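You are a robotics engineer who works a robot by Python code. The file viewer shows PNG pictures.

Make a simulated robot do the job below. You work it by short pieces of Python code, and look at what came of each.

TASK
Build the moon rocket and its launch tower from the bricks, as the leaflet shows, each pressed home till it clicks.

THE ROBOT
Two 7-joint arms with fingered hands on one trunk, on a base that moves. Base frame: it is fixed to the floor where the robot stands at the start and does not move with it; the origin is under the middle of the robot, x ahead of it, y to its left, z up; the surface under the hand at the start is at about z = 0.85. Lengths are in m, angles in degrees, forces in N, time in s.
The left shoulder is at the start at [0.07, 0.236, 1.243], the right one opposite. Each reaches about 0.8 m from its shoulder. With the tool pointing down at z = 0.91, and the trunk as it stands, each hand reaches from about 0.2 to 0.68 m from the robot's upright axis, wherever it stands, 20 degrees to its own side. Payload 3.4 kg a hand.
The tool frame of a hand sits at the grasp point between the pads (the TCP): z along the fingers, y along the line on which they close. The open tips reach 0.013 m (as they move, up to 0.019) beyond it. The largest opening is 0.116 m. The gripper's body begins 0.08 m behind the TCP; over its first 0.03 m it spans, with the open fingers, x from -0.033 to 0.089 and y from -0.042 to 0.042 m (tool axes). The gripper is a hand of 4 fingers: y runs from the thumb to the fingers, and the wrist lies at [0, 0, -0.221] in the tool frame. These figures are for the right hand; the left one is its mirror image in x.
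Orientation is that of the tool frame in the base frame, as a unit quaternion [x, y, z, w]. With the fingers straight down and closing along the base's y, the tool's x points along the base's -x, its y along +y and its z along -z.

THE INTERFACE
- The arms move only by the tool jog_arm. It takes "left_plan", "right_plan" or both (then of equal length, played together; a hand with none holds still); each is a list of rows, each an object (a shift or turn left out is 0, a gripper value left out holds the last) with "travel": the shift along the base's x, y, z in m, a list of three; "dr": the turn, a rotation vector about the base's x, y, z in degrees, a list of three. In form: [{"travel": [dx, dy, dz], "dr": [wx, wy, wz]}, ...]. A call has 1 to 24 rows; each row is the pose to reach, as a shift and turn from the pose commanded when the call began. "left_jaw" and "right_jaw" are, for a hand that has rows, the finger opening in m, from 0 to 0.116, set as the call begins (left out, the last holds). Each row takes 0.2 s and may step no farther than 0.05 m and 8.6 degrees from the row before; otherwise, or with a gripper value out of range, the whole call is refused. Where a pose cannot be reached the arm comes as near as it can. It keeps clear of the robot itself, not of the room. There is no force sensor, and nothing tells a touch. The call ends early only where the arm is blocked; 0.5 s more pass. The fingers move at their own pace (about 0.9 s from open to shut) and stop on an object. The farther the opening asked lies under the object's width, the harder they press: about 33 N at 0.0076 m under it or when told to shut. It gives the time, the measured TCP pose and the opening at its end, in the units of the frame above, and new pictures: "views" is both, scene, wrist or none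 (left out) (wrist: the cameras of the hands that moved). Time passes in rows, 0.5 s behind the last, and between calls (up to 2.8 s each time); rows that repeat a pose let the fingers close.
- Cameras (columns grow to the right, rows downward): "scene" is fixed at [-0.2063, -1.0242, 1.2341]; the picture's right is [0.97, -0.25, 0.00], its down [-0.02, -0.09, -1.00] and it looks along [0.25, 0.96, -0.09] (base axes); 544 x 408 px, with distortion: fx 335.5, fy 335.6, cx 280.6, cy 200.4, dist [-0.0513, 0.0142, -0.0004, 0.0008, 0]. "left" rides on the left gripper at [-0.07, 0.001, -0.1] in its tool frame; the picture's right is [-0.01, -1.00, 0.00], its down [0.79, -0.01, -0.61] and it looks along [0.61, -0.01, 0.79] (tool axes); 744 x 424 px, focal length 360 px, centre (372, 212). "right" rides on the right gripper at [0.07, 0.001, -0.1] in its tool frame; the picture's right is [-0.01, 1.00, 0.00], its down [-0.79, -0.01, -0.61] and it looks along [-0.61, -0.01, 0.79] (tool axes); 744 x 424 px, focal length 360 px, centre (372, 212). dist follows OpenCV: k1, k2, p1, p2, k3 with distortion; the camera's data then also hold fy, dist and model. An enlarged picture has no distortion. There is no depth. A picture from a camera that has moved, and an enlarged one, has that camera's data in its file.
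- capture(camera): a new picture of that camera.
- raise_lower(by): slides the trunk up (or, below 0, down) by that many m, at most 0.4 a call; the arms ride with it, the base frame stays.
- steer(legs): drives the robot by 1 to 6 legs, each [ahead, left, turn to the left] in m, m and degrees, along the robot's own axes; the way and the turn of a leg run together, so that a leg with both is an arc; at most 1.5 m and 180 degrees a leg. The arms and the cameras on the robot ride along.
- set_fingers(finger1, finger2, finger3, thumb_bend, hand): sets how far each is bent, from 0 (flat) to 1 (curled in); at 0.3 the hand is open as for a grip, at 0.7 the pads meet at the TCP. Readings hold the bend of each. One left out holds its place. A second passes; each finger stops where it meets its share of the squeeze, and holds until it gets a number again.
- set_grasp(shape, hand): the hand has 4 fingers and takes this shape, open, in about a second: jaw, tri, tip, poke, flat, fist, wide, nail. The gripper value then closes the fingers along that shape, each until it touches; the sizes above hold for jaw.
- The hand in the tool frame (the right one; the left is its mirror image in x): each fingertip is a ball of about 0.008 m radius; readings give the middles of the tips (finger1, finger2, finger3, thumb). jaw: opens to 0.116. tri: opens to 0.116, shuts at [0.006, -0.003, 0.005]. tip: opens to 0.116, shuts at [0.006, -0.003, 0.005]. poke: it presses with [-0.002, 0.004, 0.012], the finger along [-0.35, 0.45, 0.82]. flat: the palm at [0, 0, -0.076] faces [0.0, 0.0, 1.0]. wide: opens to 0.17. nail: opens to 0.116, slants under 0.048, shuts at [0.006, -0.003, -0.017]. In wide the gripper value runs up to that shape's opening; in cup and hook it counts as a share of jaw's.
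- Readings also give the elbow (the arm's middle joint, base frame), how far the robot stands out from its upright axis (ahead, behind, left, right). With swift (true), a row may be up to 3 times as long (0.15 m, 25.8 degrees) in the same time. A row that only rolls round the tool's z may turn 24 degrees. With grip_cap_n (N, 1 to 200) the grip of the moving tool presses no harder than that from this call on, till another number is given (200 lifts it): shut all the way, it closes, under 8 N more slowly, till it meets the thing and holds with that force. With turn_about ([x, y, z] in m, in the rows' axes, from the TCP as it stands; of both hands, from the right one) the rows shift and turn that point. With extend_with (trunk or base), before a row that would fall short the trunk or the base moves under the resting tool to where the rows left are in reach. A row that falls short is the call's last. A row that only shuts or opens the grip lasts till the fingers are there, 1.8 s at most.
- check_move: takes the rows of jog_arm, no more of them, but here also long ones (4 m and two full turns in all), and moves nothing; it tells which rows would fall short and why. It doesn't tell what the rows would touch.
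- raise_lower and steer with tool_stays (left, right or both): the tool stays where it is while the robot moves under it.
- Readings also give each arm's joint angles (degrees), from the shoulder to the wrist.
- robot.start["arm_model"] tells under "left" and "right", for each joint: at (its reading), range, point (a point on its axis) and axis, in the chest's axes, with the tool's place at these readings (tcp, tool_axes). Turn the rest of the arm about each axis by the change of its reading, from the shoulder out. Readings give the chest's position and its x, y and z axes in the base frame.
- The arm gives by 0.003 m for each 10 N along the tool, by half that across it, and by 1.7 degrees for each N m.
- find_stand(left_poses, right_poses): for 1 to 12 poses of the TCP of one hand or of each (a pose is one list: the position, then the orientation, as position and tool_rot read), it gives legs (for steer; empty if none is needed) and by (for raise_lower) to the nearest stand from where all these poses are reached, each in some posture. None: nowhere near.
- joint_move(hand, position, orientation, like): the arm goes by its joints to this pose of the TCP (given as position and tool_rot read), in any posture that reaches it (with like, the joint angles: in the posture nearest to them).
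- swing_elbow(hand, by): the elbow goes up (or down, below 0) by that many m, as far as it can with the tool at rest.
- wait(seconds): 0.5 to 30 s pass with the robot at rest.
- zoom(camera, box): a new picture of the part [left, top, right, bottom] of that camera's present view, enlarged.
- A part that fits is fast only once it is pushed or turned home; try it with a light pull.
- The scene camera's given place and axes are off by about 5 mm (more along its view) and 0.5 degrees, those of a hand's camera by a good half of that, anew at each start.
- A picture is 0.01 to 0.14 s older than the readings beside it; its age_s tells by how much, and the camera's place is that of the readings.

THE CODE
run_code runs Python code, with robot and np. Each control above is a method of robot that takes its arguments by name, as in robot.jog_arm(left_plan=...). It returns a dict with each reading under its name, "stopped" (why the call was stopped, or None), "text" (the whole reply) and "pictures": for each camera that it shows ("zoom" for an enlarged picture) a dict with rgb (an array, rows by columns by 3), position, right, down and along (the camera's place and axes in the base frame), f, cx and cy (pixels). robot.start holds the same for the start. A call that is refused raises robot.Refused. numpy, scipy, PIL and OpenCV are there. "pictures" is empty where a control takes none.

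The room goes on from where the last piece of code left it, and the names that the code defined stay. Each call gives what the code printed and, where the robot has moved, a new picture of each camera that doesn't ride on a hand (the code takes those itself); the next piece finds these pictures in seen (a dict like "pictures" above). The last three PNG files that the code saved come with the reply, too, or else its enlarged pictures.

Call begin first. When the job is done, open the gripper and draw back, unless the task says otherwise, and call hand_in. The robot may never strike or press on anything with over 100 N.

Request:
begin()

```text
The code runs in /workdir/runs/start0.
time_s: 0.0
left_position: [0.4099, 0.2404, 1.1786]
left_tool_rot: [0.001, 1.0, 0.0, 0.0]
left_grip_width: 0.116
left_shape: jaw
left_bend: [0.3, 0.3, 0.3, 0.3]
left_fingertips: [[-0.0188, 0.0659, 0.0042], [0.0197, 0.0657, 0.0049], [0.0186, -0.0657, 0.0047], [-0.0193, -0.0656, 0.0048]]
left_joint angles: [-20.2, 134.5, 35.5, 111.8, -49.0, 81.5, -49.5]
left_elbow: [0.162, 0.4195, 1.4282]
right_position: [0.3913, -0.1249, 1.1142]
right_tool_rot: [0.0, 1.0, 0.0, -0.001]
right_grip_width: 0.1156
right_shape: jaw
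right_bend: [0.3, 0.3, 0.3, 0.3]
right_fingertips: [[0.0181, 0.0656, 0.0053], [-0.0189, 0.0661, 0.005], [-0.0185, -0.0662, 0.0049], [0.0194, -0.0659, 0.0058]]
right_joint angles: [77.2, 38.2, -58.7, 117.3, 91.4, -115.2, -13.3]
right_elbow: [0.302, -0.385, 1.207]
trunk travel left (down, up): [-0.75, 0.19]
robot x, y, heading: [-0.0023, -0.0013, -0.1]
stands out: [0.505, 0.263, 0.497, 0.458]
chest position: [0.0036, 0.0002, 1.2421]
chest axes: [[1.0, 0.0, -0.0025], [0.0, 1.0, -0.0003], [0.0025, 0.0003, 1.0]]
at 0 s; pictures: scene
```

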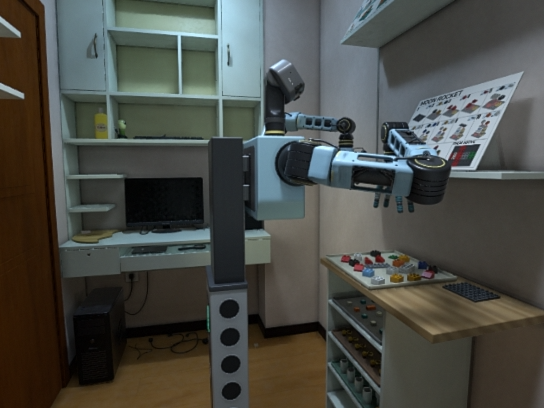

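```python
from PIL import Image
import json
def save(p,name):
    Image.fromarray(np.asarray(p['rgb']).astype('uint8')).save(name)
print(robot.start.keys())
print(robot.start['arm_model'])
r=robot.zoom(camera='scene',box=[400,60,544,180]); save(r['pictures']['zoom'],'a.png'); print(r['text'])
r=robot.capture(camera='left'); save(r['pictures']['left'],'b.png'); print(r['text'])
r=robot.capture(camera='right'); save(r['pictures']['right'],'c.png'); print(r['text']); print({k:v for k,v in r['pictures']['right'].items() if k!='rgb'})
```

```text
dict_keys(['stopped', 'text', 'time_s', 'left_position', 'left_tool_rot', 'left_grip_width', 'left_shape', 'left_bend', 'left_fingertips', 'left_joint angles', 'left_elbow', 'right_position', 'right_tool_rot', 'right_grip_width', 'right_shape', 'right_bend', 'right_fingertips', 'right_joint angles', 'right_elbow', 'trunk travel left (down, up)', 'robot x, y, heading', 'stands out', 'chest position', 'chest axes', 'pictures', 'arm_model'])
{'left': {'at': [-20.25, 134.5, 35.48, 111.85, -48.98, 81.52, -49.46], 'range': [[-66.0, 170.0], [-23.0, 147.0], [-147.0, 147.0], [2.0, 144.0], [-164.0, 164.0], [-115.0, 115.0], [-172.0, 172.0]], 'point': [[0.067, 0.1688, 0.0003], [0.067, 0.2357, 0.0003], [0.0867, 0.2942, 0.0544], [0.1589, 0.419, 0.1835], [0.248, 0.3712, 0.1882], [0.4032, 0.2385, 0.1585], [0.4035, 0.2385, 0.1035]], 'axis': [[0.0, -1.0, -0.0003], [0.9391, 0.0001, -0.3438], [-0.2409, -0.713, -0.6584], [0.3454, 0.571, -0.7448], [-0.7522, 0.643, 0.1441], [0.6501, 0.7599, 0.0029], [-0.0044, 0.0, 1.0]], 'slides': [False, False, False, False, False, False, False], 'tcp': [0.4042, 0.2385, -0.063], 'tool_axes': [[-1.0, 0.0001, -0.0044], [0.0001, 1.0, 0.0], [0.0044, 0.0, -1.0]]}, 'right': {'at': [77.19, 38.21, -58.69, 117.34, 91.44, -115.21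, -13.33], 'range': [[-66.0, 170.0], [-23.0, 147.0], [-147.0, 147.0], [2.0, 144.0], [-164.0, 164.0], [-115.0, 115.0], [-172.0, 172.0]], 'point': [[0.067, -0.1696, 0.0002], [0.067, -0.2365, 0.0002], [0.1299, -0.2872, -0.014], [0.2947, -0.3864, -0.0358], [0.3426, -0.3078, 0.0064], [0.3853, -0.1261, 0.0945], [0.3856, -0.1261, 0.0395]], 'axis': [[0.0, -1.0, -0.0003], [-0.2192, 0.0003, -0.9757], [0.7667, -0.6185, -0.1725], [-0.1263, -0.4086, 0.9039], [0.2071, 0.8803, 0.4269], [0.973, -0.2307, 0.0038], [0.0039, 0.0001, -1.0]], 'slides': [False, False, False, False, False, False, False], 'tcp': [0.3862, -0.1261, -0.1269], 'tool_axes': [[-1.0, 0.0002, -0.0039], [0.0002, 1.0, 0.0001], [0.0039, 0.0001, -1.0]]}}
3.29 times; it has an f, cx and cy of its own
taken
taken
{'position': array([ 0.3217, -0.1253,  1.2141]), 'right': array([ 0.0094,  1.    , -0.001 ]), 'down': array([ 0.796 , -0.0068,  0.6052]), 'along': array([ 0.6052, -0.0065, -0.7961]), 'f': 360.4, 'cx': 372.0, 'cy': 212.0, 'age_s': 0.034}
at 0 s; pictures: a.png, b.png, c.png
```

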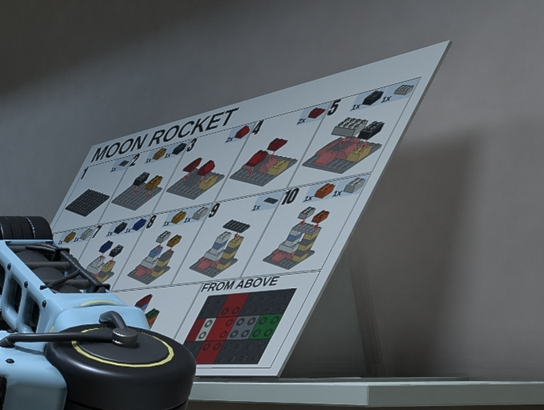

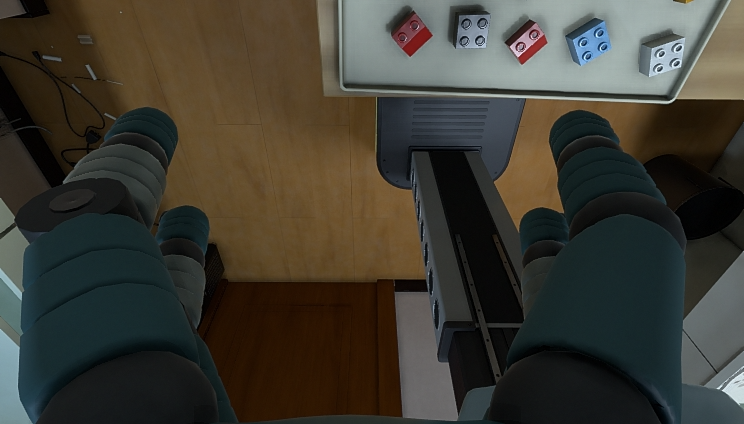

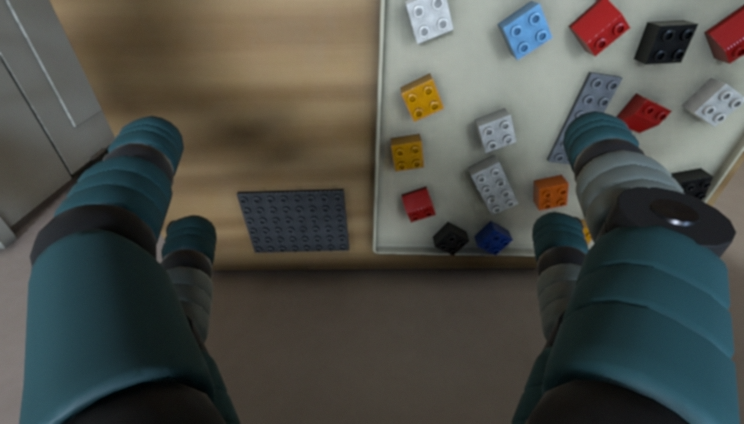

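```python
r=robot.zoom(camera='scene',box=[310,220,544,380]); save(r['pictures']['zoom'],'a.png'); print(r['text'])
r=robot.zoom(camera='scene',box=[320,0,544,220]); save(r['pictures']['zoom'],'b.png'); print(r['text'])
r=robot.zoom(camera='right',box=[370,0,744,270]); save(r['pictures']['zoom'],'c.png'); print(r['text'])
print({k:v for k,v in r['pictures']['zoom'].items() if k!='rgb'}, r['pictures']['zoom']['rgb'].shape)
print({k:v for k,v in robot.start['pictures']['scene'].items() if k!='rgb'})
```

```text
2.23 times; it has an f, cx and cy of its own
1.80 times; it has an f, cx and cy of its own
1.57 times; it has an f, cx and cy of its own
{'position': array([ 0.3217, -0.1253,  1.2141]), 'right': array([ 0.0094,  1.    , -0.001 ]), 'down': array([ 0.796 , -0.0068,  0.6052]), 'along': array([ 0.6052, -0.0065, -0.7961]), 'f': 565.9, 'cx': 159.8, 'cy': 332.9, 'age_s': 0.034} (424, 744, 3)
{'position': array([-0.2063, -1.0242,  1.2341]), 'right': array([ 0.9674, -0.2532,  0.    ]), 'down': array([-0.0232, -0.0887, -0.9958]), 'along': array([ 0.2521,  0.9633, -0.0916]), 'f': 335.5, 'cx': 280.6, 'cy': 200.4, 'fy': 335.6, 'dist': array([-0.0513,  0.0142, -0.0004,  0.0008,  0.    ]), 'model': 'radial', 'age_s': 0.037}
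at 0 s; pictures: a.png, b.png, c.png
```

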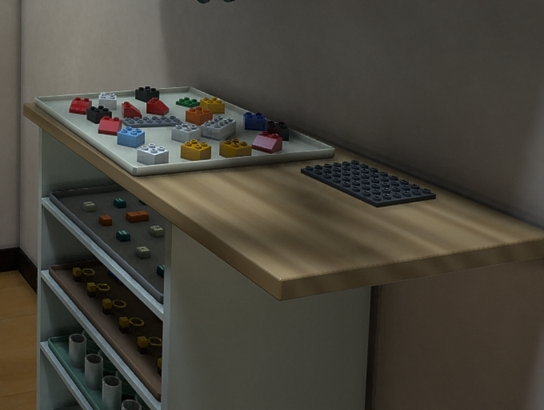

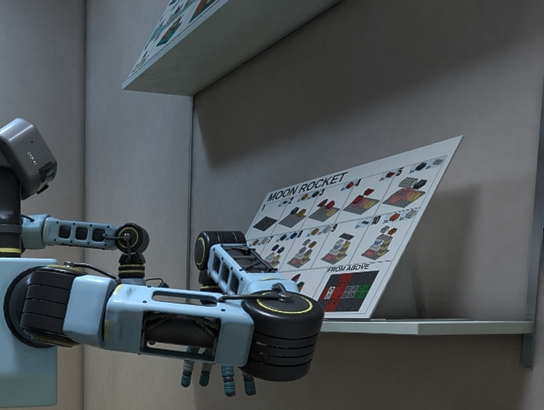

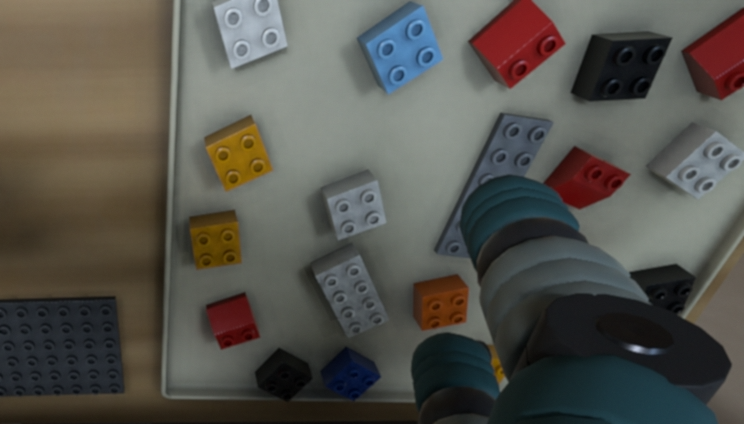

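```python
from scipy.spatial.transform import Rotation as Rot
import cv2
np.set_printoptions(precision=4,suppress=True,linewidth=150)
S={'last':robot.start}
CMD={h:[np.array(robot.start[h+'_position']),Rot.from_quat(robot.start[h+'_tool_rot'])] for h in('left','right')}
def meas(h,r=None):
    r=r or S['last']; return np.array(r[h+'_position']),Rot.from_quat(r[h+'_tool_rot'])
def sync(h=None):
    for k in ([h] if h else ['left','right']): CMD[k]=list(meas(k))
def rows_to(h,p,R,step=0.04,astep=7,hold=0):
    p0,R0=CMD[h]; d=np.array(p)-p0; w=(R*R0.inv()).as_rotvec(degrees=True)
    n=max(1,int(np.ceil(max(np.linalg.norm(d)/step,np.linalg.norm(w)/astep)-1e-9)))
    return [{'travel':(d*(i+1)/n).tolist(),'dr':(w*(i+1)/n).tolist()} for i in range(n)]+[{'travel':d.tolist(),'dr':w.tolist()}]*hold
def move(h,p=None,R=None,jaw=None,step=0.04,astep=7,hold=0,verbose=True,**kw):
    p=CMD[h][0].copy() if p is None else np.array(p,float); R=CMD[h][1] if R is None else R
    while True:
        rows=rows_to(h,p,R,step,astep,hold); part=rows[:24]
        a={h+'_plan':part}; a.update(kw)
        if jaw is not None: a[h+'_jaw']=jaw
        r=robot.jog_arm(**a); S['last']=r
        if r['stopped']:
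            print('STOPPED',r['stopped']); print(r['text']); sync(h); return r
        CMD[h]=[CMD[h][0]+np.array(part[-1]['travel']),Rot.from_rotvec(part[-1]['dr'],degrees=True)*CMD[h][1]]
        if len(rows)<=24 or len(rows)-hold<=24: break
    if verbose:
        pm,Rm=meas(h); print(h,'at',pm,'err mm',(pm-p)*1000,'rot err',(Rm*R.inv()).as_rotvec(degrees=True).round(2),'grip',r[h+'_grip_width'],'elbow',r[h+'_elbow'],'t',r['time_s'])
    return r
def check(h,p,R):
    p0,R0=CMD[h]; rows=rows_to(h,p,R,0.08,15)
    r=robot.check_move(**{h+'_plan':rows}); print(r['text']); return r
DOWN=Rot.from_quat([0,1,0,0])
def RZ(a): return Rot.from_euler('z',a,degrees=True)
def RY(a): return Rot.from_euler('y',a,degrees=True)
def RX(a): return Rot.from_euler('x',a,degrees=True)
def cap(c,name=None):
    p=robot.capture(camera=c)['pictures'][c]
    if name: save(p,name)
    return p
def zoom(c,box,name=None):
    p=robot.zoom(camera=c,box=[int(round(b)) for b in box])['pictures']['zoom']
    if name: save(p,name)
    return p
check('right',[0.37,-0.06,1.40],RY(-28)*DOWN)
```

```text
every row is in reach
right fingertips at the last pose, as now bent (base frame): [[0.355, 0.005, 1.387], [0.388, 0.005, 1.405], [0.388, -0.127, 1.405], [0.355, -0.127, 1.387]]
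at 0 s; pictures: scene
```

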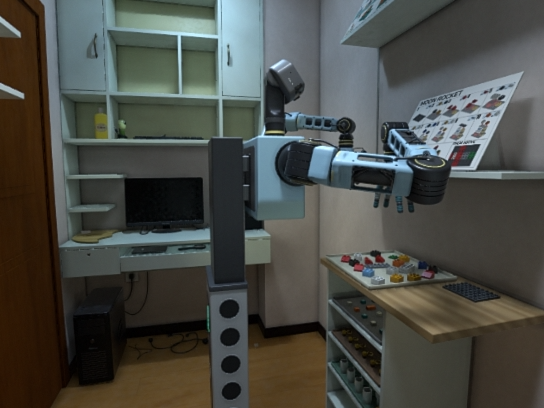

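```python
move('right',[0.37,-0.06,1.40],RY(-28)*DOWN)
p=cap('right')
Image.fromarray(p['rgb'][::-1,::-1]).save('a.png')
```

```text
right at [ 0.3683 -0.0613  1.4002] err mm [-1.7 -1.3  0.2] rot err [ 0.08  0.09 -0.33] grip 0.1156 elbow [0.2522, -0.3185, 1.4305] t 3.2
at 3 s; pictures: scene, a.png
```

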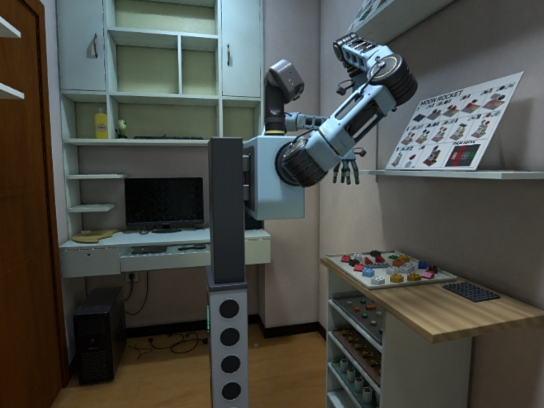

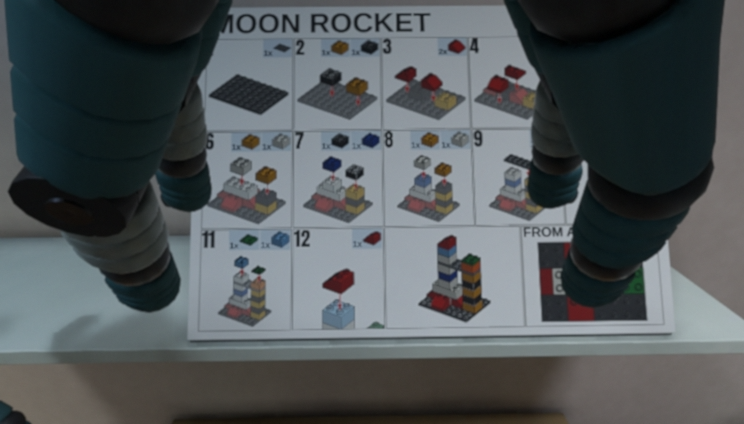

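```python
r=robot.set_grasp(shape='wide',hand='right'); S['last']=r
move('right',[0.37,-0.11,1.42],RY(-28)*DOWN)
p=cap('right')
Image.fromarray(p['rgb'][::-1,::-1]).save('a.png')
```

```text
right at [ 0.3693 -0.1113  1.4207] err mm [-0.7 -1.3  0.7] rot err [ 0.06  0.12 -0.22] grip 0.1669 elbow [0.2247, -0.3566, 1.435] t 5.2
at 5 s; pictures: scene, a.png
```

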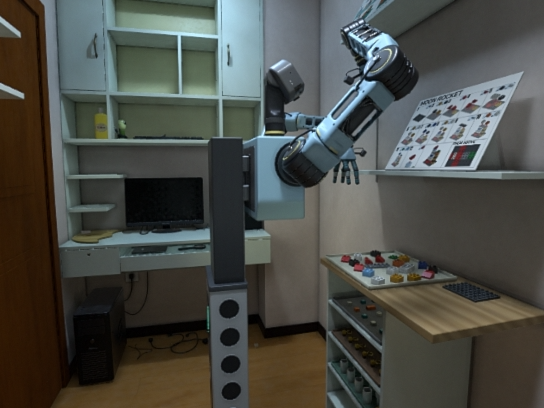

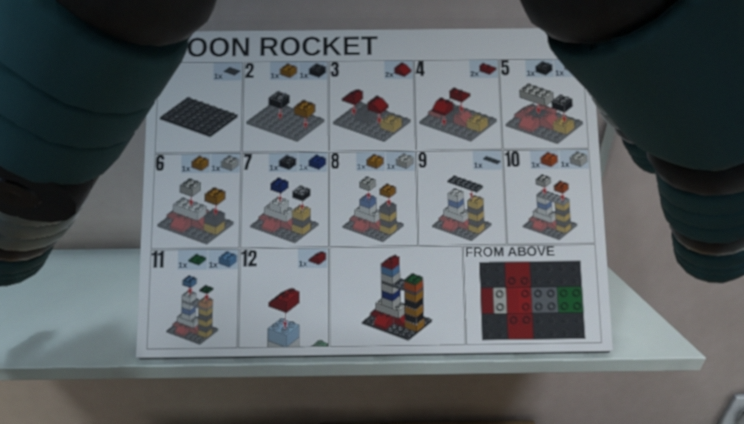

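```python
def zf(box,name=None,c='right'):
    l,t,r_,b=box
    p=zoom(c,[744-r_,424-b,744-l,424-t])
    im=p['rgb'][::-1,::-1]
    if name: Image.fromarray(im).save(name)
    return im
def panels(boxes,name):
    ims=[zf(b) for b in boxes]
    Image.fromarray(np.vstack(ims)).save(name)
panels([[150,56,330,156],[240,56,420,156]],'a.png')
panels([[325,56,505,156],[410,56,590,156]],'b.png')
```

```text
at 5 s; pictures: a.png, b.png
```

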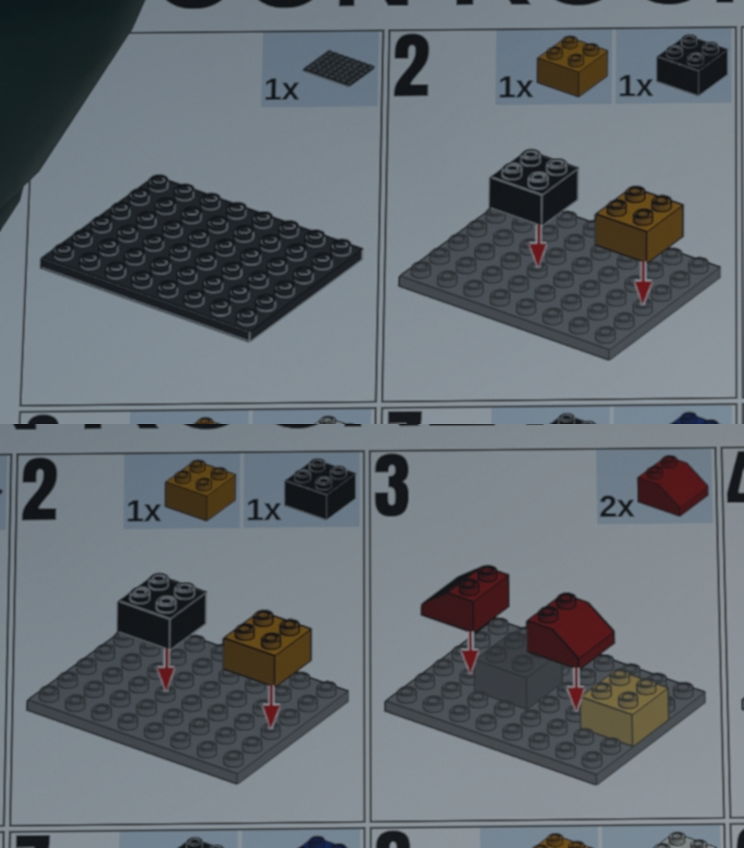

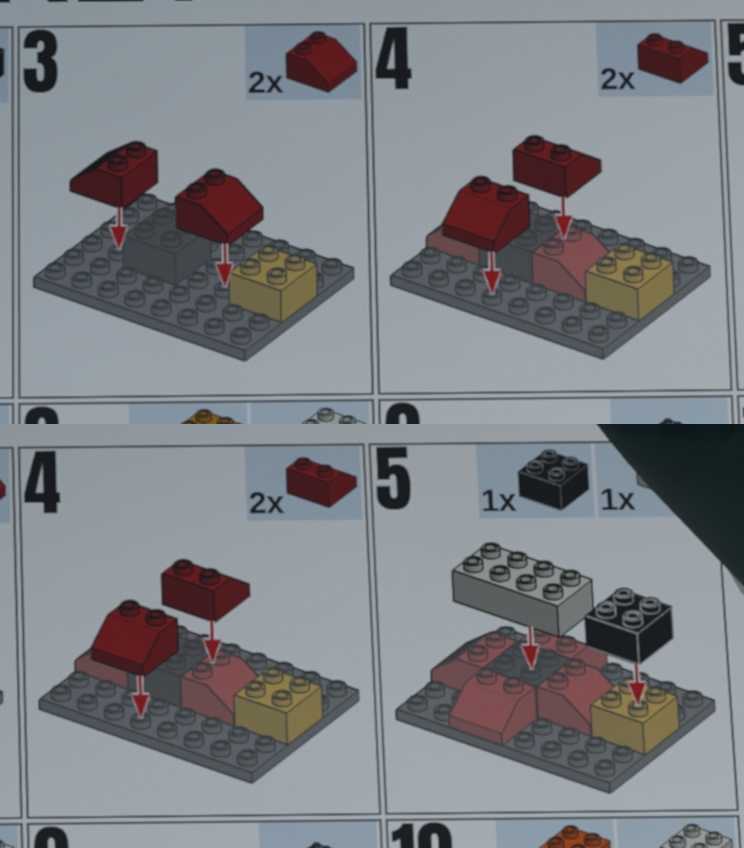

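```python
panels([[148,148,330,250],[325,146,507,248]],'a.png')
panels([[415,146,597,248],[145,244,333,352]],'b.png')
panels([[310,242,490,350],[430,240,610,348]],'c.png')
```

```text
at 5 s; pictures: a.png, b.png, c.png
```

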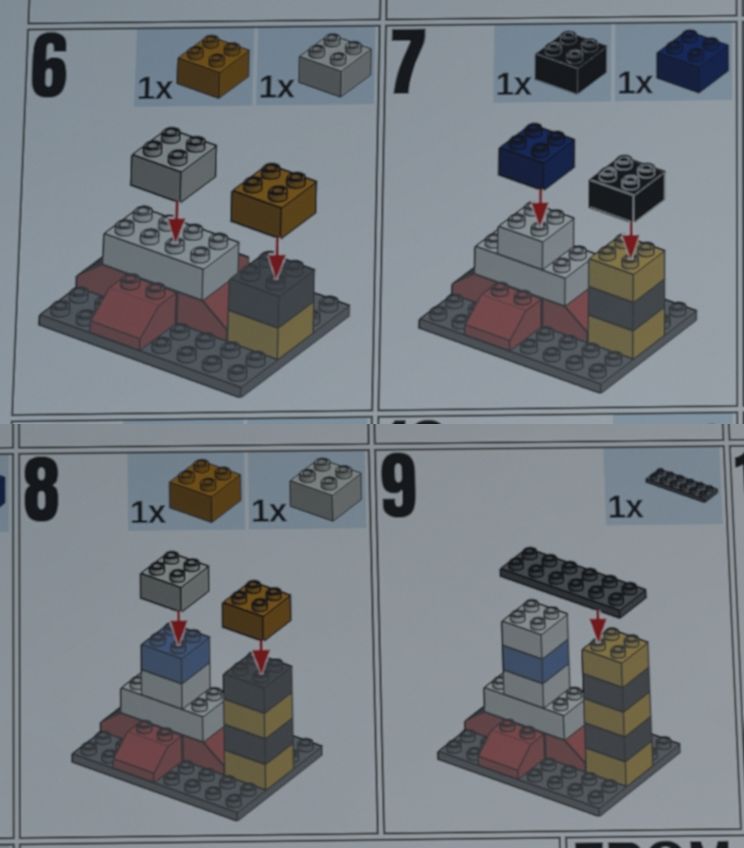

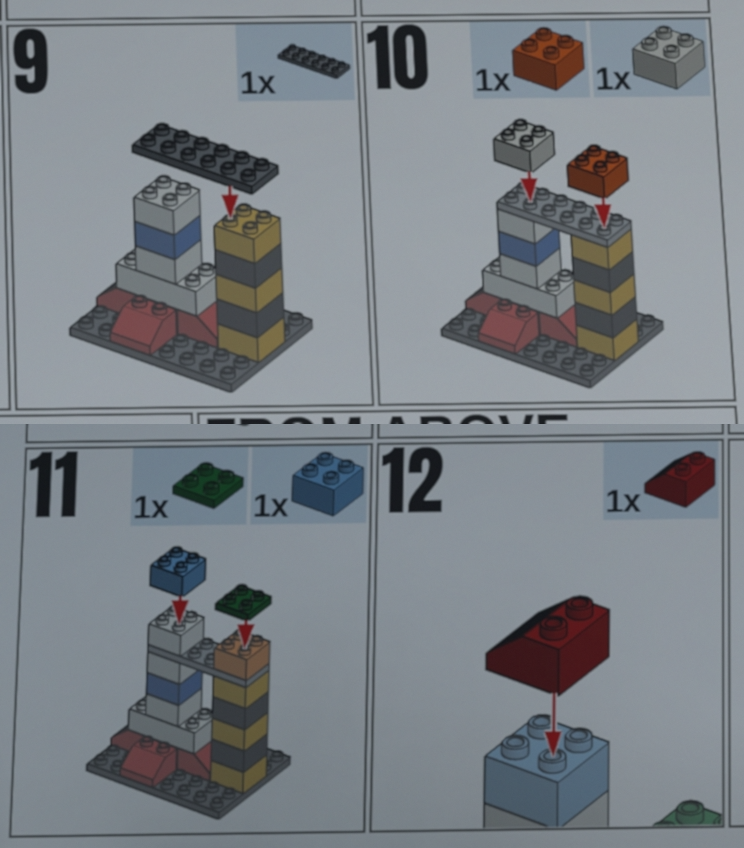

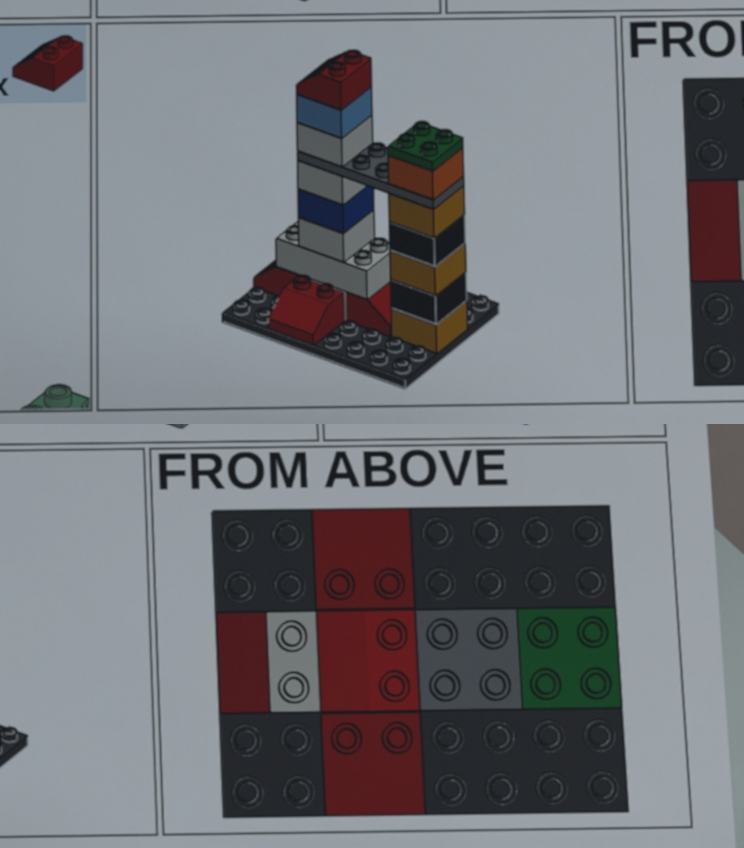

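```python
def ray(p,u,v):
    x=(u-p['cx'])/p['f']; y=(v-p['cy'])/p.get('fy',p['f'])
    if 'dist' in p:
        x,y=cv2.undistortPoints(np.array([[[u,v]]],float),np.array([[p['f'],0,p['cx']],[0,p['fy'],p['cy']],[0,0,1]]),p['dist'])[0,0]
    d=p['along']+x*p['right']+y*p['down']; return p['position'],d/np.linalg.norm(d)
def onz(p,u,v,z):
    o,d=ray(p,u,v); return o+d*(z-o[2])/d[2]
def tri(rays):
    A=np.zeros((3,3));b=np.zeros(3)
    for o,d in rays:
        M=np.eye(3)-np.outer(d,d);A+=M;b+=M@o
    X=np.linalg.solve(A,b); return X,[round(float(np.linalg.norm(np.cross(X-o,d))),4) for o,d in rays]
pw=cap('right')
ps=zoom('scene',[460,150,544,200],'a.png')
pz=zoom('right',[0,20,200,134],'b.png')
ps2=zoom('scene',[350,150,434,200],'c.png')
```

```text
at 5 s; pictures: a.png, b.png, c.png
```

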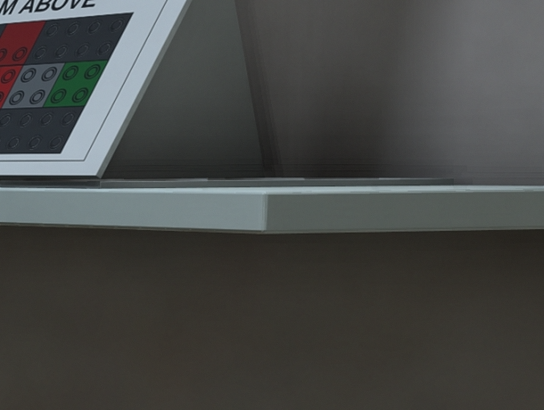

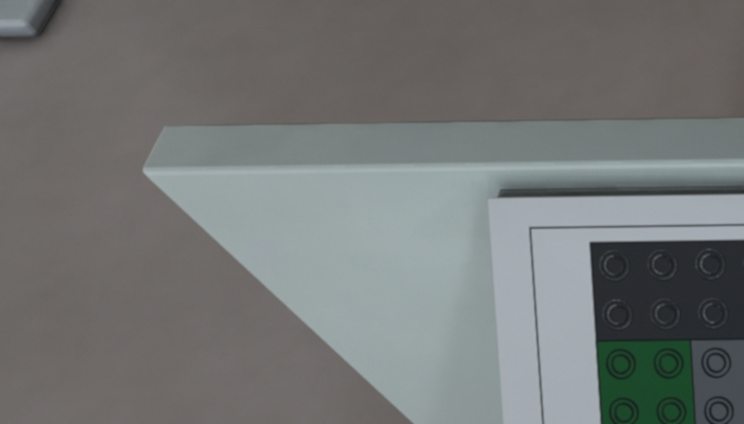

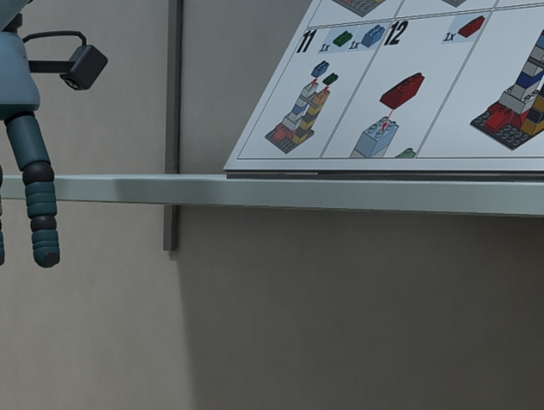

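```python
print(tri([ray(ps,267,193),ray(pz,143,171)]), tri([ray(ps,267,232),ray(pz,164,127)]))
print(tri([ray(ps,98,177),ray(pz,489,199)]))
zoom('scene',[300,90,420,190],'a.png')
zoom('scene',[320,10,440,110],'b.png')
r=robot.set_grasp(shape='tip',hand='left'); S['last']=r; print(r['text'])
cap('left','c.png');
```

```text
(array([ 0.492 , -0.4045,  1.2265]), [0.0011, 0.0011]) (array([ 0.4923, -0.4052,  1.2118]), [0.0011, 0.0011])
(array([ 0.4959, -0.3229,  1.2326]), [0.0009, 0.0009])
time_s: 6.1
left_position: [0.4097, 0.2405, 1.1785]
left_tool_rot: [0.001, 1.0, -0.001, -0.001]
left_grip_width: 0.116
left_shape: tip
left_bend: [0.3, 0.3, 0.3, 0.3]
left_fingertips: [[-0.0188, 0.0659, 0.0042], [0.0197, 0.0657, 0.0049], [0.0186, -0.0657, 0.0047], [-0.0193, -0.0656, 0.0048]]
left_joint angles: [-20.4, 134.5, 35.6, 111.7, -48.9, 81.7, -49.5]
left_elbow: [0.1665, 0.4191, 1.4272]
right_position: [0.3689, -0.1116, 1.4209]
right_tool_rot: [0.001, 0.97, 0.001, 0.242]
right_grip_width: 0.1669
right_shape: wide
right_bend: [0.0, 0.0, 0.0, 0.11]
right_fingertips: [[0.0193, 0.0946, -0.0136], [-0.0187, 0.0939, -0.0124], [-0.0191, -0.0935, -0.0129], [0.0184, -0.0911, -0.0111]]
right_joint angles: [139.9, 31.2, -73.4, 93.1, 112.2, -115.5, -20.0]
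right_elbow: [0.2248, -0.3536, 1.4375]
trunk travel left (down, up): [-0.75, 0.19]
robot x, y, heading: [-0.0023, -0.0013, -0.1]
stands out: [0.505, 0.263, 0.497, 0.425]
chest position: [0.003, 0.0003, 1.2434]
chest axes: [[1.0, 0.0, -0.002], [0.0, 1.0, -0.0004], [0.002, 0.0004, 1.0]]
at 6 s; pictures: scene, a.png, b.png, c.png
```

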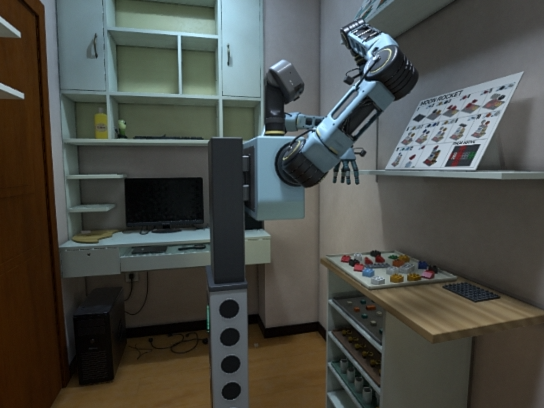

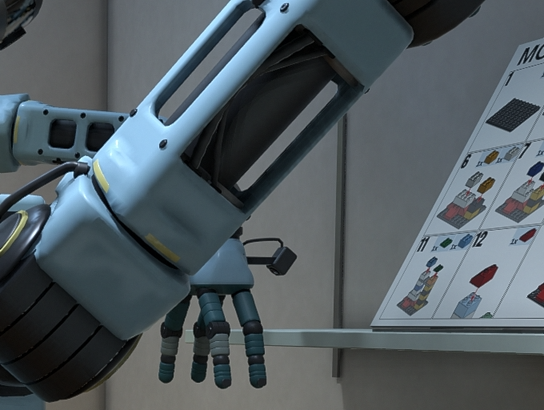

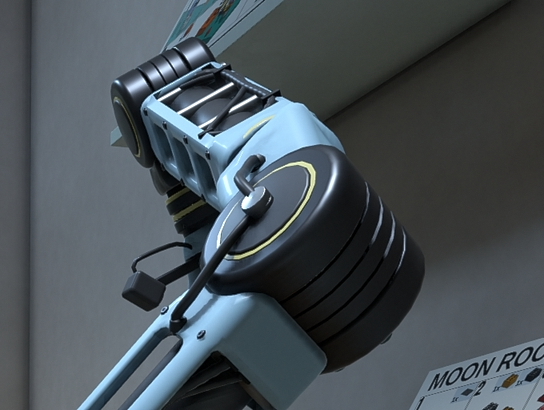

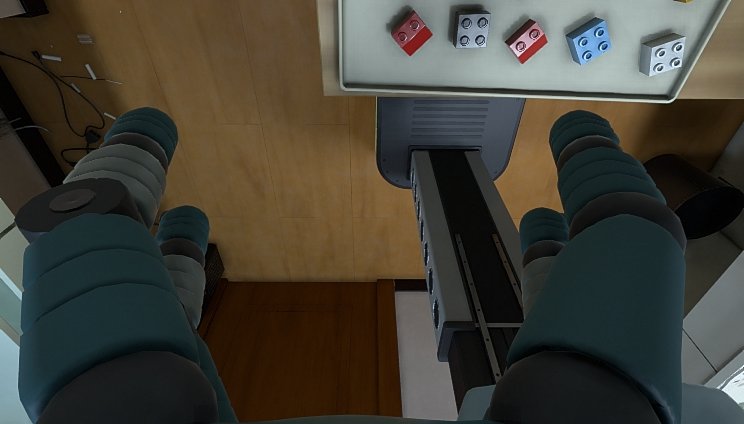

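```python
move('left',[0.33,0.24,1.18])
move('left',[0.36,0.16,1.08],RY(-30)*DOWN)
r=robot.set_grasp(shape='wide',hand='left'); S['last']=r
move('right',[0.36,-0.23,1.15],DOWN)
move('right',[0.38,-0.23,1.0],DOWN)
print(S['last']['text'])
pl=cap('left','a.png'); pr=cap('right','b.png')
```

```text
left at [0.3269 0.2391 1.181 ] err mm [-3.1 -0.9  1. ] rot err [-0.11  0.   -0.  ] grip 0.116 elbow [0.1072, 0.454, 1.4045] t 8.0
left at [0.3468 0.1943 1.1261] err mm [-13.2  34.3  46.1] rot err [ 0.05 13.79  0.25] grip 0.116 elbow [0.1152, 0.4361, 1.4241] t 9.8
right at [ 0.3584 -0.2307  1.1523] err mm [-1.6 -0.7  2.3] rot err [0.11 0.   0.  ] grip 0.1669 elbow [0.1855, -0.4775, 1.3098] t 13.9
right at [ 0.3781 -0.2304  1.0008] err mm [-1.9 -0.4  0.8] rot err [0.11 0.11 0.11] grip 0.1669 elbow [0.2038, -0.474, 1.2715] t 15.4
time_s: 15.4
left_position: [0.3458, 0.1939, 1.1255]
left_tool_rot: [-0.003, 0.99, 0.001, 0.141]
left_grip_width: 0.1662
left_shape: wide
left_bend: [0.0, 0.0, 0.0, 0.12]
left_fingertips: [[-0.0188, 0.094, -0.0135], [0.0192, 0.0948, -0.0141], [0.019, -0.0932, -0.013], [-0.019, -0.091, -0.0109]]
left_joint angles: [-7.3, 129.8, 31.5, 143.9, -65.8, 62.8, -22.8]
left_elbow: [0.1173, 0.4401, 1.4245]
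right_position: [0.3781, -0.2304, 1.0008]
right_tool_rot: [-0.001, 1.0, 0.001, -0.001]
right_grip_width: 0.1669
right_shape: wide
right_bend: [0.0, 0.0, 0.0, 0.11]
right_fingertips: [[0.0193, 0.0946, -0.0136], [-0.0187, 0.0939, -0.0124], [-0.0191, -0.0935, -0.0129], [0.0184, -0.0911, -0.0111]]
right_joint angles: [106.6, 66.2, -111.9, 127.4, 91.4, -80.7, -30.2]
right_elbow: [0.2038, -0.474, 1.2715]
right joints allow a turn about the tool's z of: [200.0, -140.0]
trunk travel left (down, up): [-0.75, 0.19]
robot x, y, heading: [-0.0023, -0.0013, -0.1]
stands out: [0.428, 0.263, 0.509, 0.544]
chest position: [0.0011, 0.0008, 1.2439]
chest axes: [[1.0, 0.0, -0.0017], [0.0, 1.0, 0.0002], [0.0017, -0.0002, 1.0]]
at 15 s; pictures: scene, a.png, b.png
```

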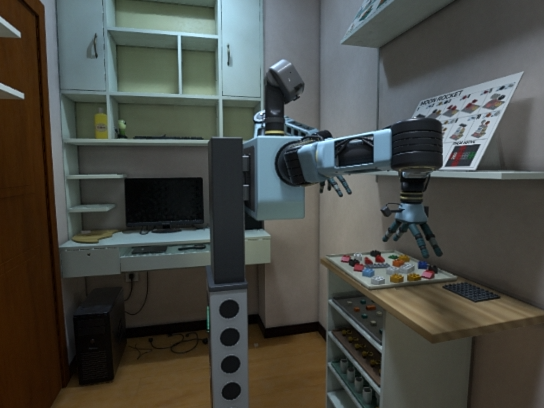

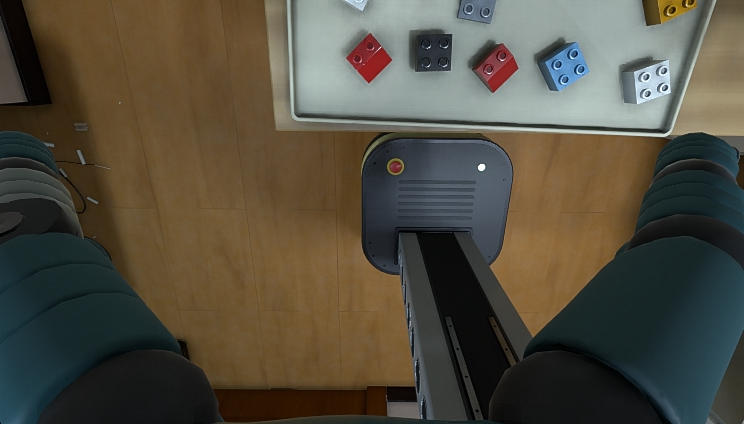

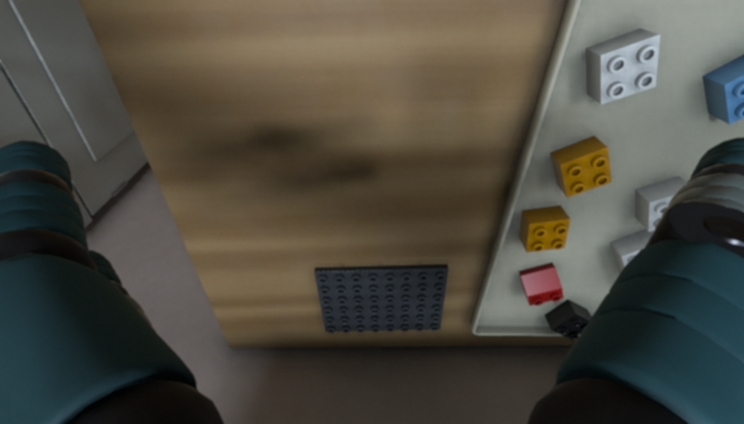

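```python
def move(h,p=None,R=None,jaw=None,step=0.04,astep=7,hold=0,verbose=True,resync=True,**kw):
    # resync: plan from the measured pose (free air); else from the tracked command
    pt=CMD[h][0].copy() if p is None else np.array(p,float); R=CMD[h][1] if R is None else R
    if resync and (p is not None): 
        CMD[h]=list(meas(h))
    while True:
        rows=rows_to(h,pt,R,step,astep,hold); part=rows[:24]
        a={h+'_plan':part}; a.update(kw)
        if jaw is not None: a[h+'_jaw']=jaw
        r=robot.jog_arm(**a); S['last']=r
        first=r['text'].split('time_s')[0].strip()
        if first: print('MSG:',first)
        if r['stopped'] or 'short' in first:
            print('STOPPED',r['stopped']); sync(h); print(h,meas(h)[0]); raise RuntimeError('move stopped')
        CMD[h]=[CMD[h][0]+np.array(part[-1]['travel']),Rot.from_rotvec(part[-1]['dr'],degrees=True)*CMD[h][1]]
        if len(rows)-hold<=24: break
    pm,Rm=meas(h)
    if verbose:
        print(h,'at',pm,'err mm',((pm-pt)*1000).round(1),'rot err',(Rm*R.inv()).as_rotvec(degrees=True).round(2),'grip',r[h+'_grip_width'],'elbow',r[h+'_elbow'],'t',r['time_s'])
    if np.linalg.norm(pm-pt)>0.02: print(r['text']); sync(h); raise RuntimeError('fell short')
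    return r
sync()
check('left',[0.42,0.14,1.08],RY(-25)*DOWN)
check('left',[0.44,0.16,1.02],RY(-25)*DOWN)
check('left',[0.46,0.20,0.98],RY(-30)*DOWN)
```

```text
every row is in reach
left fingertips at the last pose, as now bent (base frame): [[0.433, 0.233, 1.1], [0.398, 0.235, 1.084], [0.397, 0.047, 1.084], [0.432, 0.049, 1.098]]
every row is in reach
left fingertips at the last pose, as now bent (base frame): [[0.453, 0.253, 1.04], [0.418, 0.255, 1.024], [0.417, 0.067, 1.024], [0.452, 0.069, 1.038]]
every row is in reach
left fingertips at the last pose, as now bent (base frame): [[0.471, 0.293, 1.001], [0.437, 0.295, 0.982], [0.437, 0.107, 0.982], [0.471, 0.109, 0.999]]
at 15 s; pictures: scene
```

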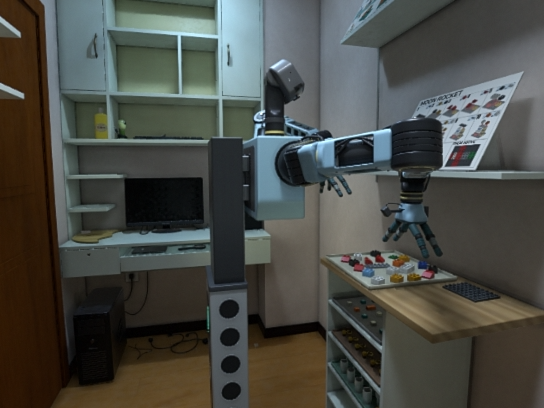

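```python
move('left',[0.40,0.20,1.03],RY(-22)*DOWN)
move('left',[0.50,0.09,1.03],RY(-38)*DOWN)
print(S['last']['left_joint angles'])
pl=cap('left','a.png')
```

```text
left at [0.4001 0.2014 1.0302] err mm [0.1 1.4 0.2] rot err [-0.2   0.1  -0.16] grip 0.1662 elbow [0.1955, 0.4283, 1.4] t 16.6
left at [0.4982 0.0933 1.03  ] err mm [-1.8  3.3  0. ] rot err [0.   0.08 0.  ] grip 0.1662 elbow [0.2949, 0.3674, 1.3273] t 18.9
[-65.9, 146.4, 59.4, 123.6, -123.3, 66.6, 10.4]
at 19 s; pictures: scene, a.png
```

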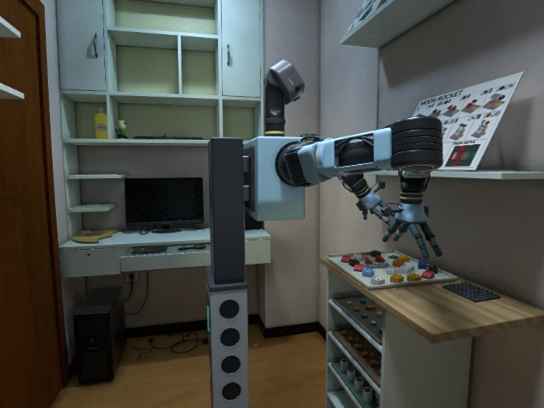

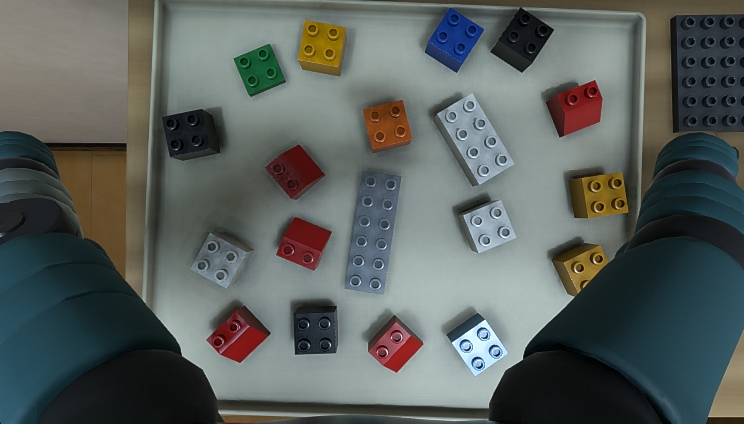

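```python
PL0=pl
def grip(h,w,n=3,**kw):
    r=robot.jog_arm(**{h+'_plan':[{'travel':[0,0,0],'dr':[0,0,0]}]*n,h+'_jaw':w},**kw); S['last']=r; return r
ims=[];ims2=[]
for sh in ['tip','tri','jaw','nail']:
    r=robot.set_grasp(shape=sh,hand='right'); S['last']=r
    for w in (0.05,0.032):
        r=grip('right',w); print(sh,w,r['right_grip_width'],r['right_bend'],r['right_fingertips'])
    ims.append(cap('right')['rgb']); ims2.append(zoom('scene',[370,185,455,270])['rgb'][:,60:480])
Image.fromarray(np.vstack([np.hstack(ims[:2]),np.hstack(ims[2:])])).save('a.png')
Image.fromarray(np.hstack(ims2)).save('b.png')
```

```text
tip 0.05 0.0491 [0.53, 0.53, 0.53, 0.53] [[0.019, 0.0328, 0.0052], [-0.0185, 0.033, 0.0051], [-0.0197, -0.0328, 0.0051], [0.0193, -0.0331, 0.0046]]
tip 0.032 0.0314 [0.6, 0.6, 0.6, 0.59] [[0.0187, 0.0224, 0.0041], [-0.0192, 0.0235, 0.0039], [-0.0192, -0.0223, 0.0045], [0.0187, -0.0244, 0.0056]]
tri 0.05 0.0494 [0.53, 0.53, 0.53, 0.53] [[0.0194, 0.0328, 0.0049], [-0.0189, 0.0332, 0.0049], [-0.019, -0.0326, 0.0051], [0.019, -0.0327, 0.0049]]
tri 0.032 0.0321 [0.59, 0.59, 0.59, 0.59] [[0.0192, 0.0232, 0.0042], [-0.0193, 0.0241, 0.0054], [-0.019, -0.0242, 0.004], [0.0191, -0.0242, 0.0039]]
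jaw 0.05 0.0492 [0.53, 0.53, 0.53, 0.53] [[0.0191, 0.0335, 0.0054], [-0.0191, 0.0331, 0.0046], [-0.0194, -0.0331, 0.005], [0.0195, -0.0328, 0.0046]]
jaw 0.032 0.0315 [0.59, 0.59, 0.59, 0.59] [[0.0194, 0.0232, 0.0049], [-0.0186, 0.0247, 0.0046], [-0.0188, -0.0238, 0.0051], [0.0195, -0.024, 0.0048]]
nail 0.05 0.0496 [0.57, 0.57, 0.57, 0.48] [[0.0185, 0.0288, -0.0124], [-0.0192, 0.0292, -0.012], [-0.0185, -0.0289, -0.0125], [0.0189, -0.0309, -0.012]]
nail 0.032 0.0317 [0.63, 0.63, 0.63, 0.48] [[0.0193, 0.0233, -0.0176], [-0.019, 0.0241, -0.0169], [-0.0189, -0.0241, -0.0175], [0.0186, -0.0237, -0.0166]]
at 37 s; pictures: scene, a.png, b.png
```

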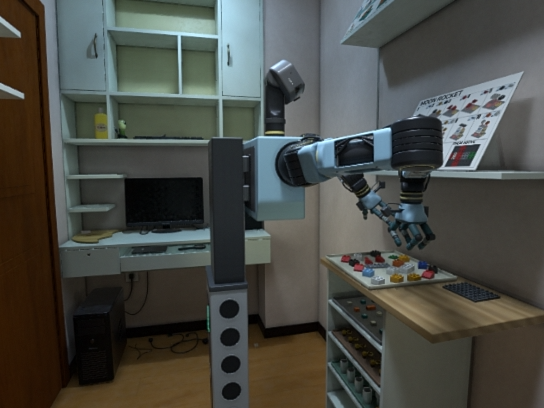

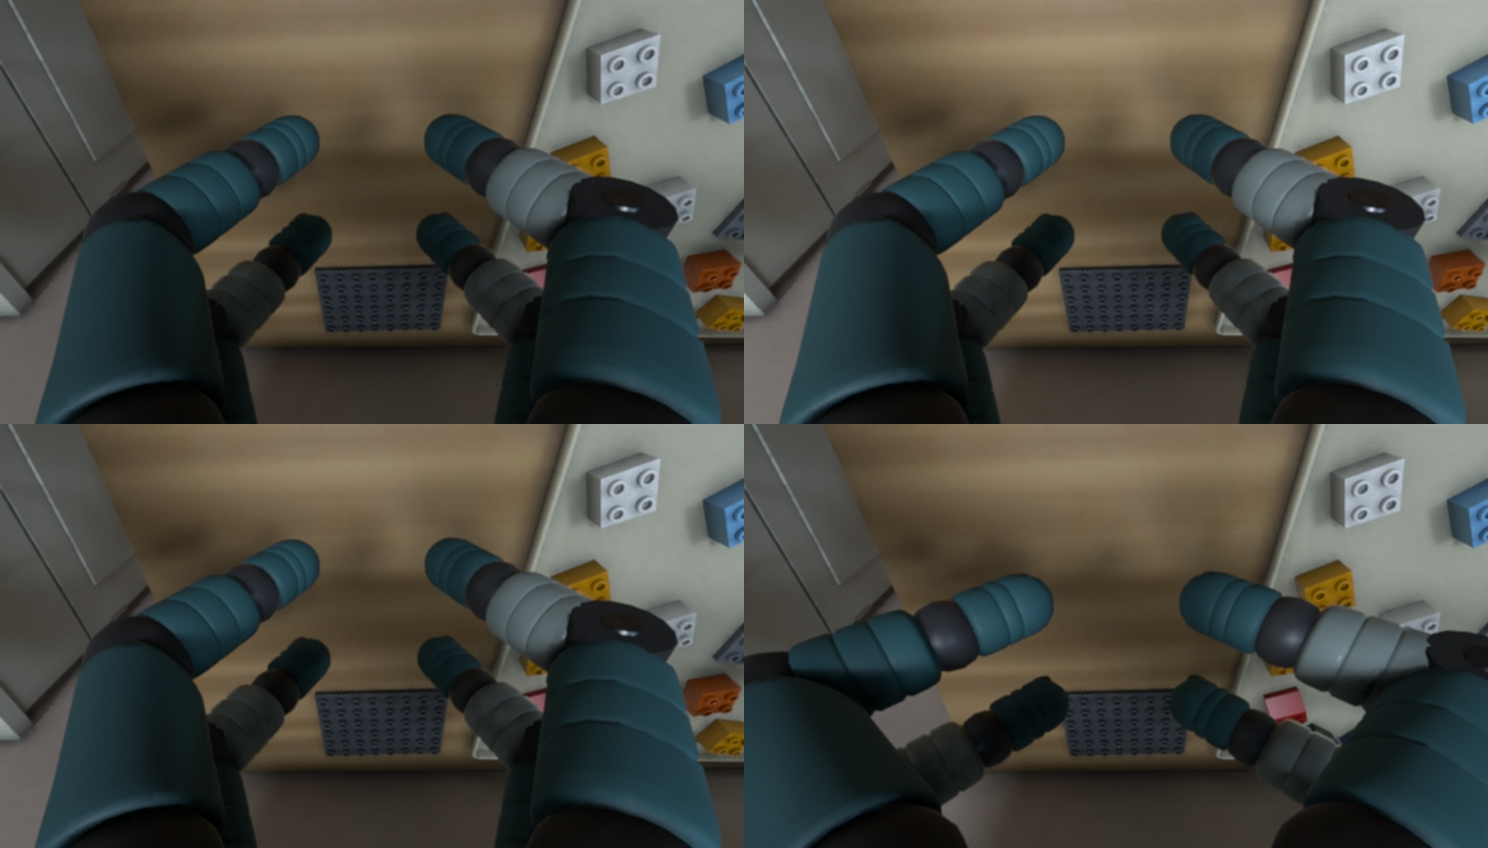

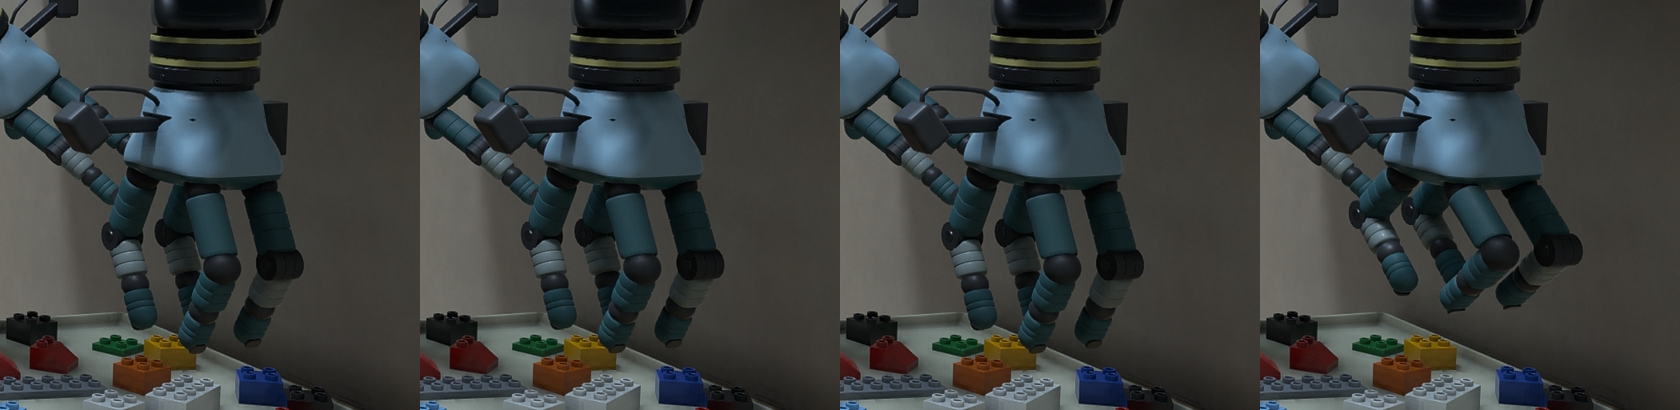

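```python
r=robot.set_grasp(shape='jaw',hand='right'); S['last']=r
move('left',[0.36,0.28,1.05],RY(-15)*DOWN)
r=robot.set_grasp(shape='jaw',hand='left'); S['last']=r
move('left',[0.26,0.40,1.05],DOWN)
move('right',[0.30,-0.30,1.10],DOWN)
print(S['last']['text'])
cap('left','a.png');
```

```text
left at [0.3588 0.2803 1.0505] err mm [-1.2  0.3  0.5] rot err [-0.33 -0.17 -0.16] grip 0.1662 elbow [0.0995, 0.5121, 1.2464] t 39.6
left at [0.2596 0.3992 1.0495] err mm [-0.4 -0.8 -0.5] rot err [ 0.23  0.11 -0.11] grip 0.116 elbow [-0.0053, 0.4839, 1.1524] t 42.7
right at [ 0.3002 -0.2984  1.099 ] err mm [ 0.2  1.6 -1. ] rot err [ 0.11 -0.23  0.  ] grip 0.1152 elbow [0.0923, -0.5114, 1.2466] t 44.2
time_s: 44.2
left_position: [0.2598, 0.3989, 1.0494]
left_tool_rot: [0.001, 1.0, 0.002, -0.001]
left_grip_width: 0.116
left_shape: jaw
left_bend: [0.3, 0.3, 0.3, 0.27]
left_fingertips: [[-0.019, 0.0664, 0.0043], [0.0186, 0.066, 0.0039], [0.0197, -0.0657, 0.0052], [-0.0193, -0.0662, 0.0051]]
left_joint angles: [-45.7, 58.6, 62.6, 140.4, -95.1, 114.2, -66.8]
left_elbow: [-0.0079, 0.4821, 1.1503]
right_position: [0.3002, -0.2984, 1.099]
right_tool_rot: [0.0, 1.0, 0.001, 0.002]
right_grip_width: 0.1152
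right_shape: jaw
right_bend: [0.3, 0.3, 0.3, 0.31]
right_fingertips: [[0.0193, 0.066, 0.0041], [-0.0184, 0.066, 0.0048], [-0.0189, -0.0663, 0.0047], [0.0187, -0.0664, 0.0038]]
right_joint angles: [120.9, 91.6, -102.2, 140.8, 104.0, -102.3, -39.2]
right_elbow: [0.0923, -0.5114, 1.2466]
right joints allow a turn about the tool's z of: [210.0, -130.0]
trunk travel left (down, up): [-0.75, 0.19]
robot x, y, heading: [-0.0023, -0.0013, -0.1]
stands out: [0.356, 0.263, 0.551, 0.575]
chest position: [0.0014, 0.0006, 1.2428]
chest axes: [[1.0, 0.0, -0.001], [0.0, 1.0, -0.0001], [0.001, 0.0001, 1.0]]
at 44 s; pictures: scene, a.png
```

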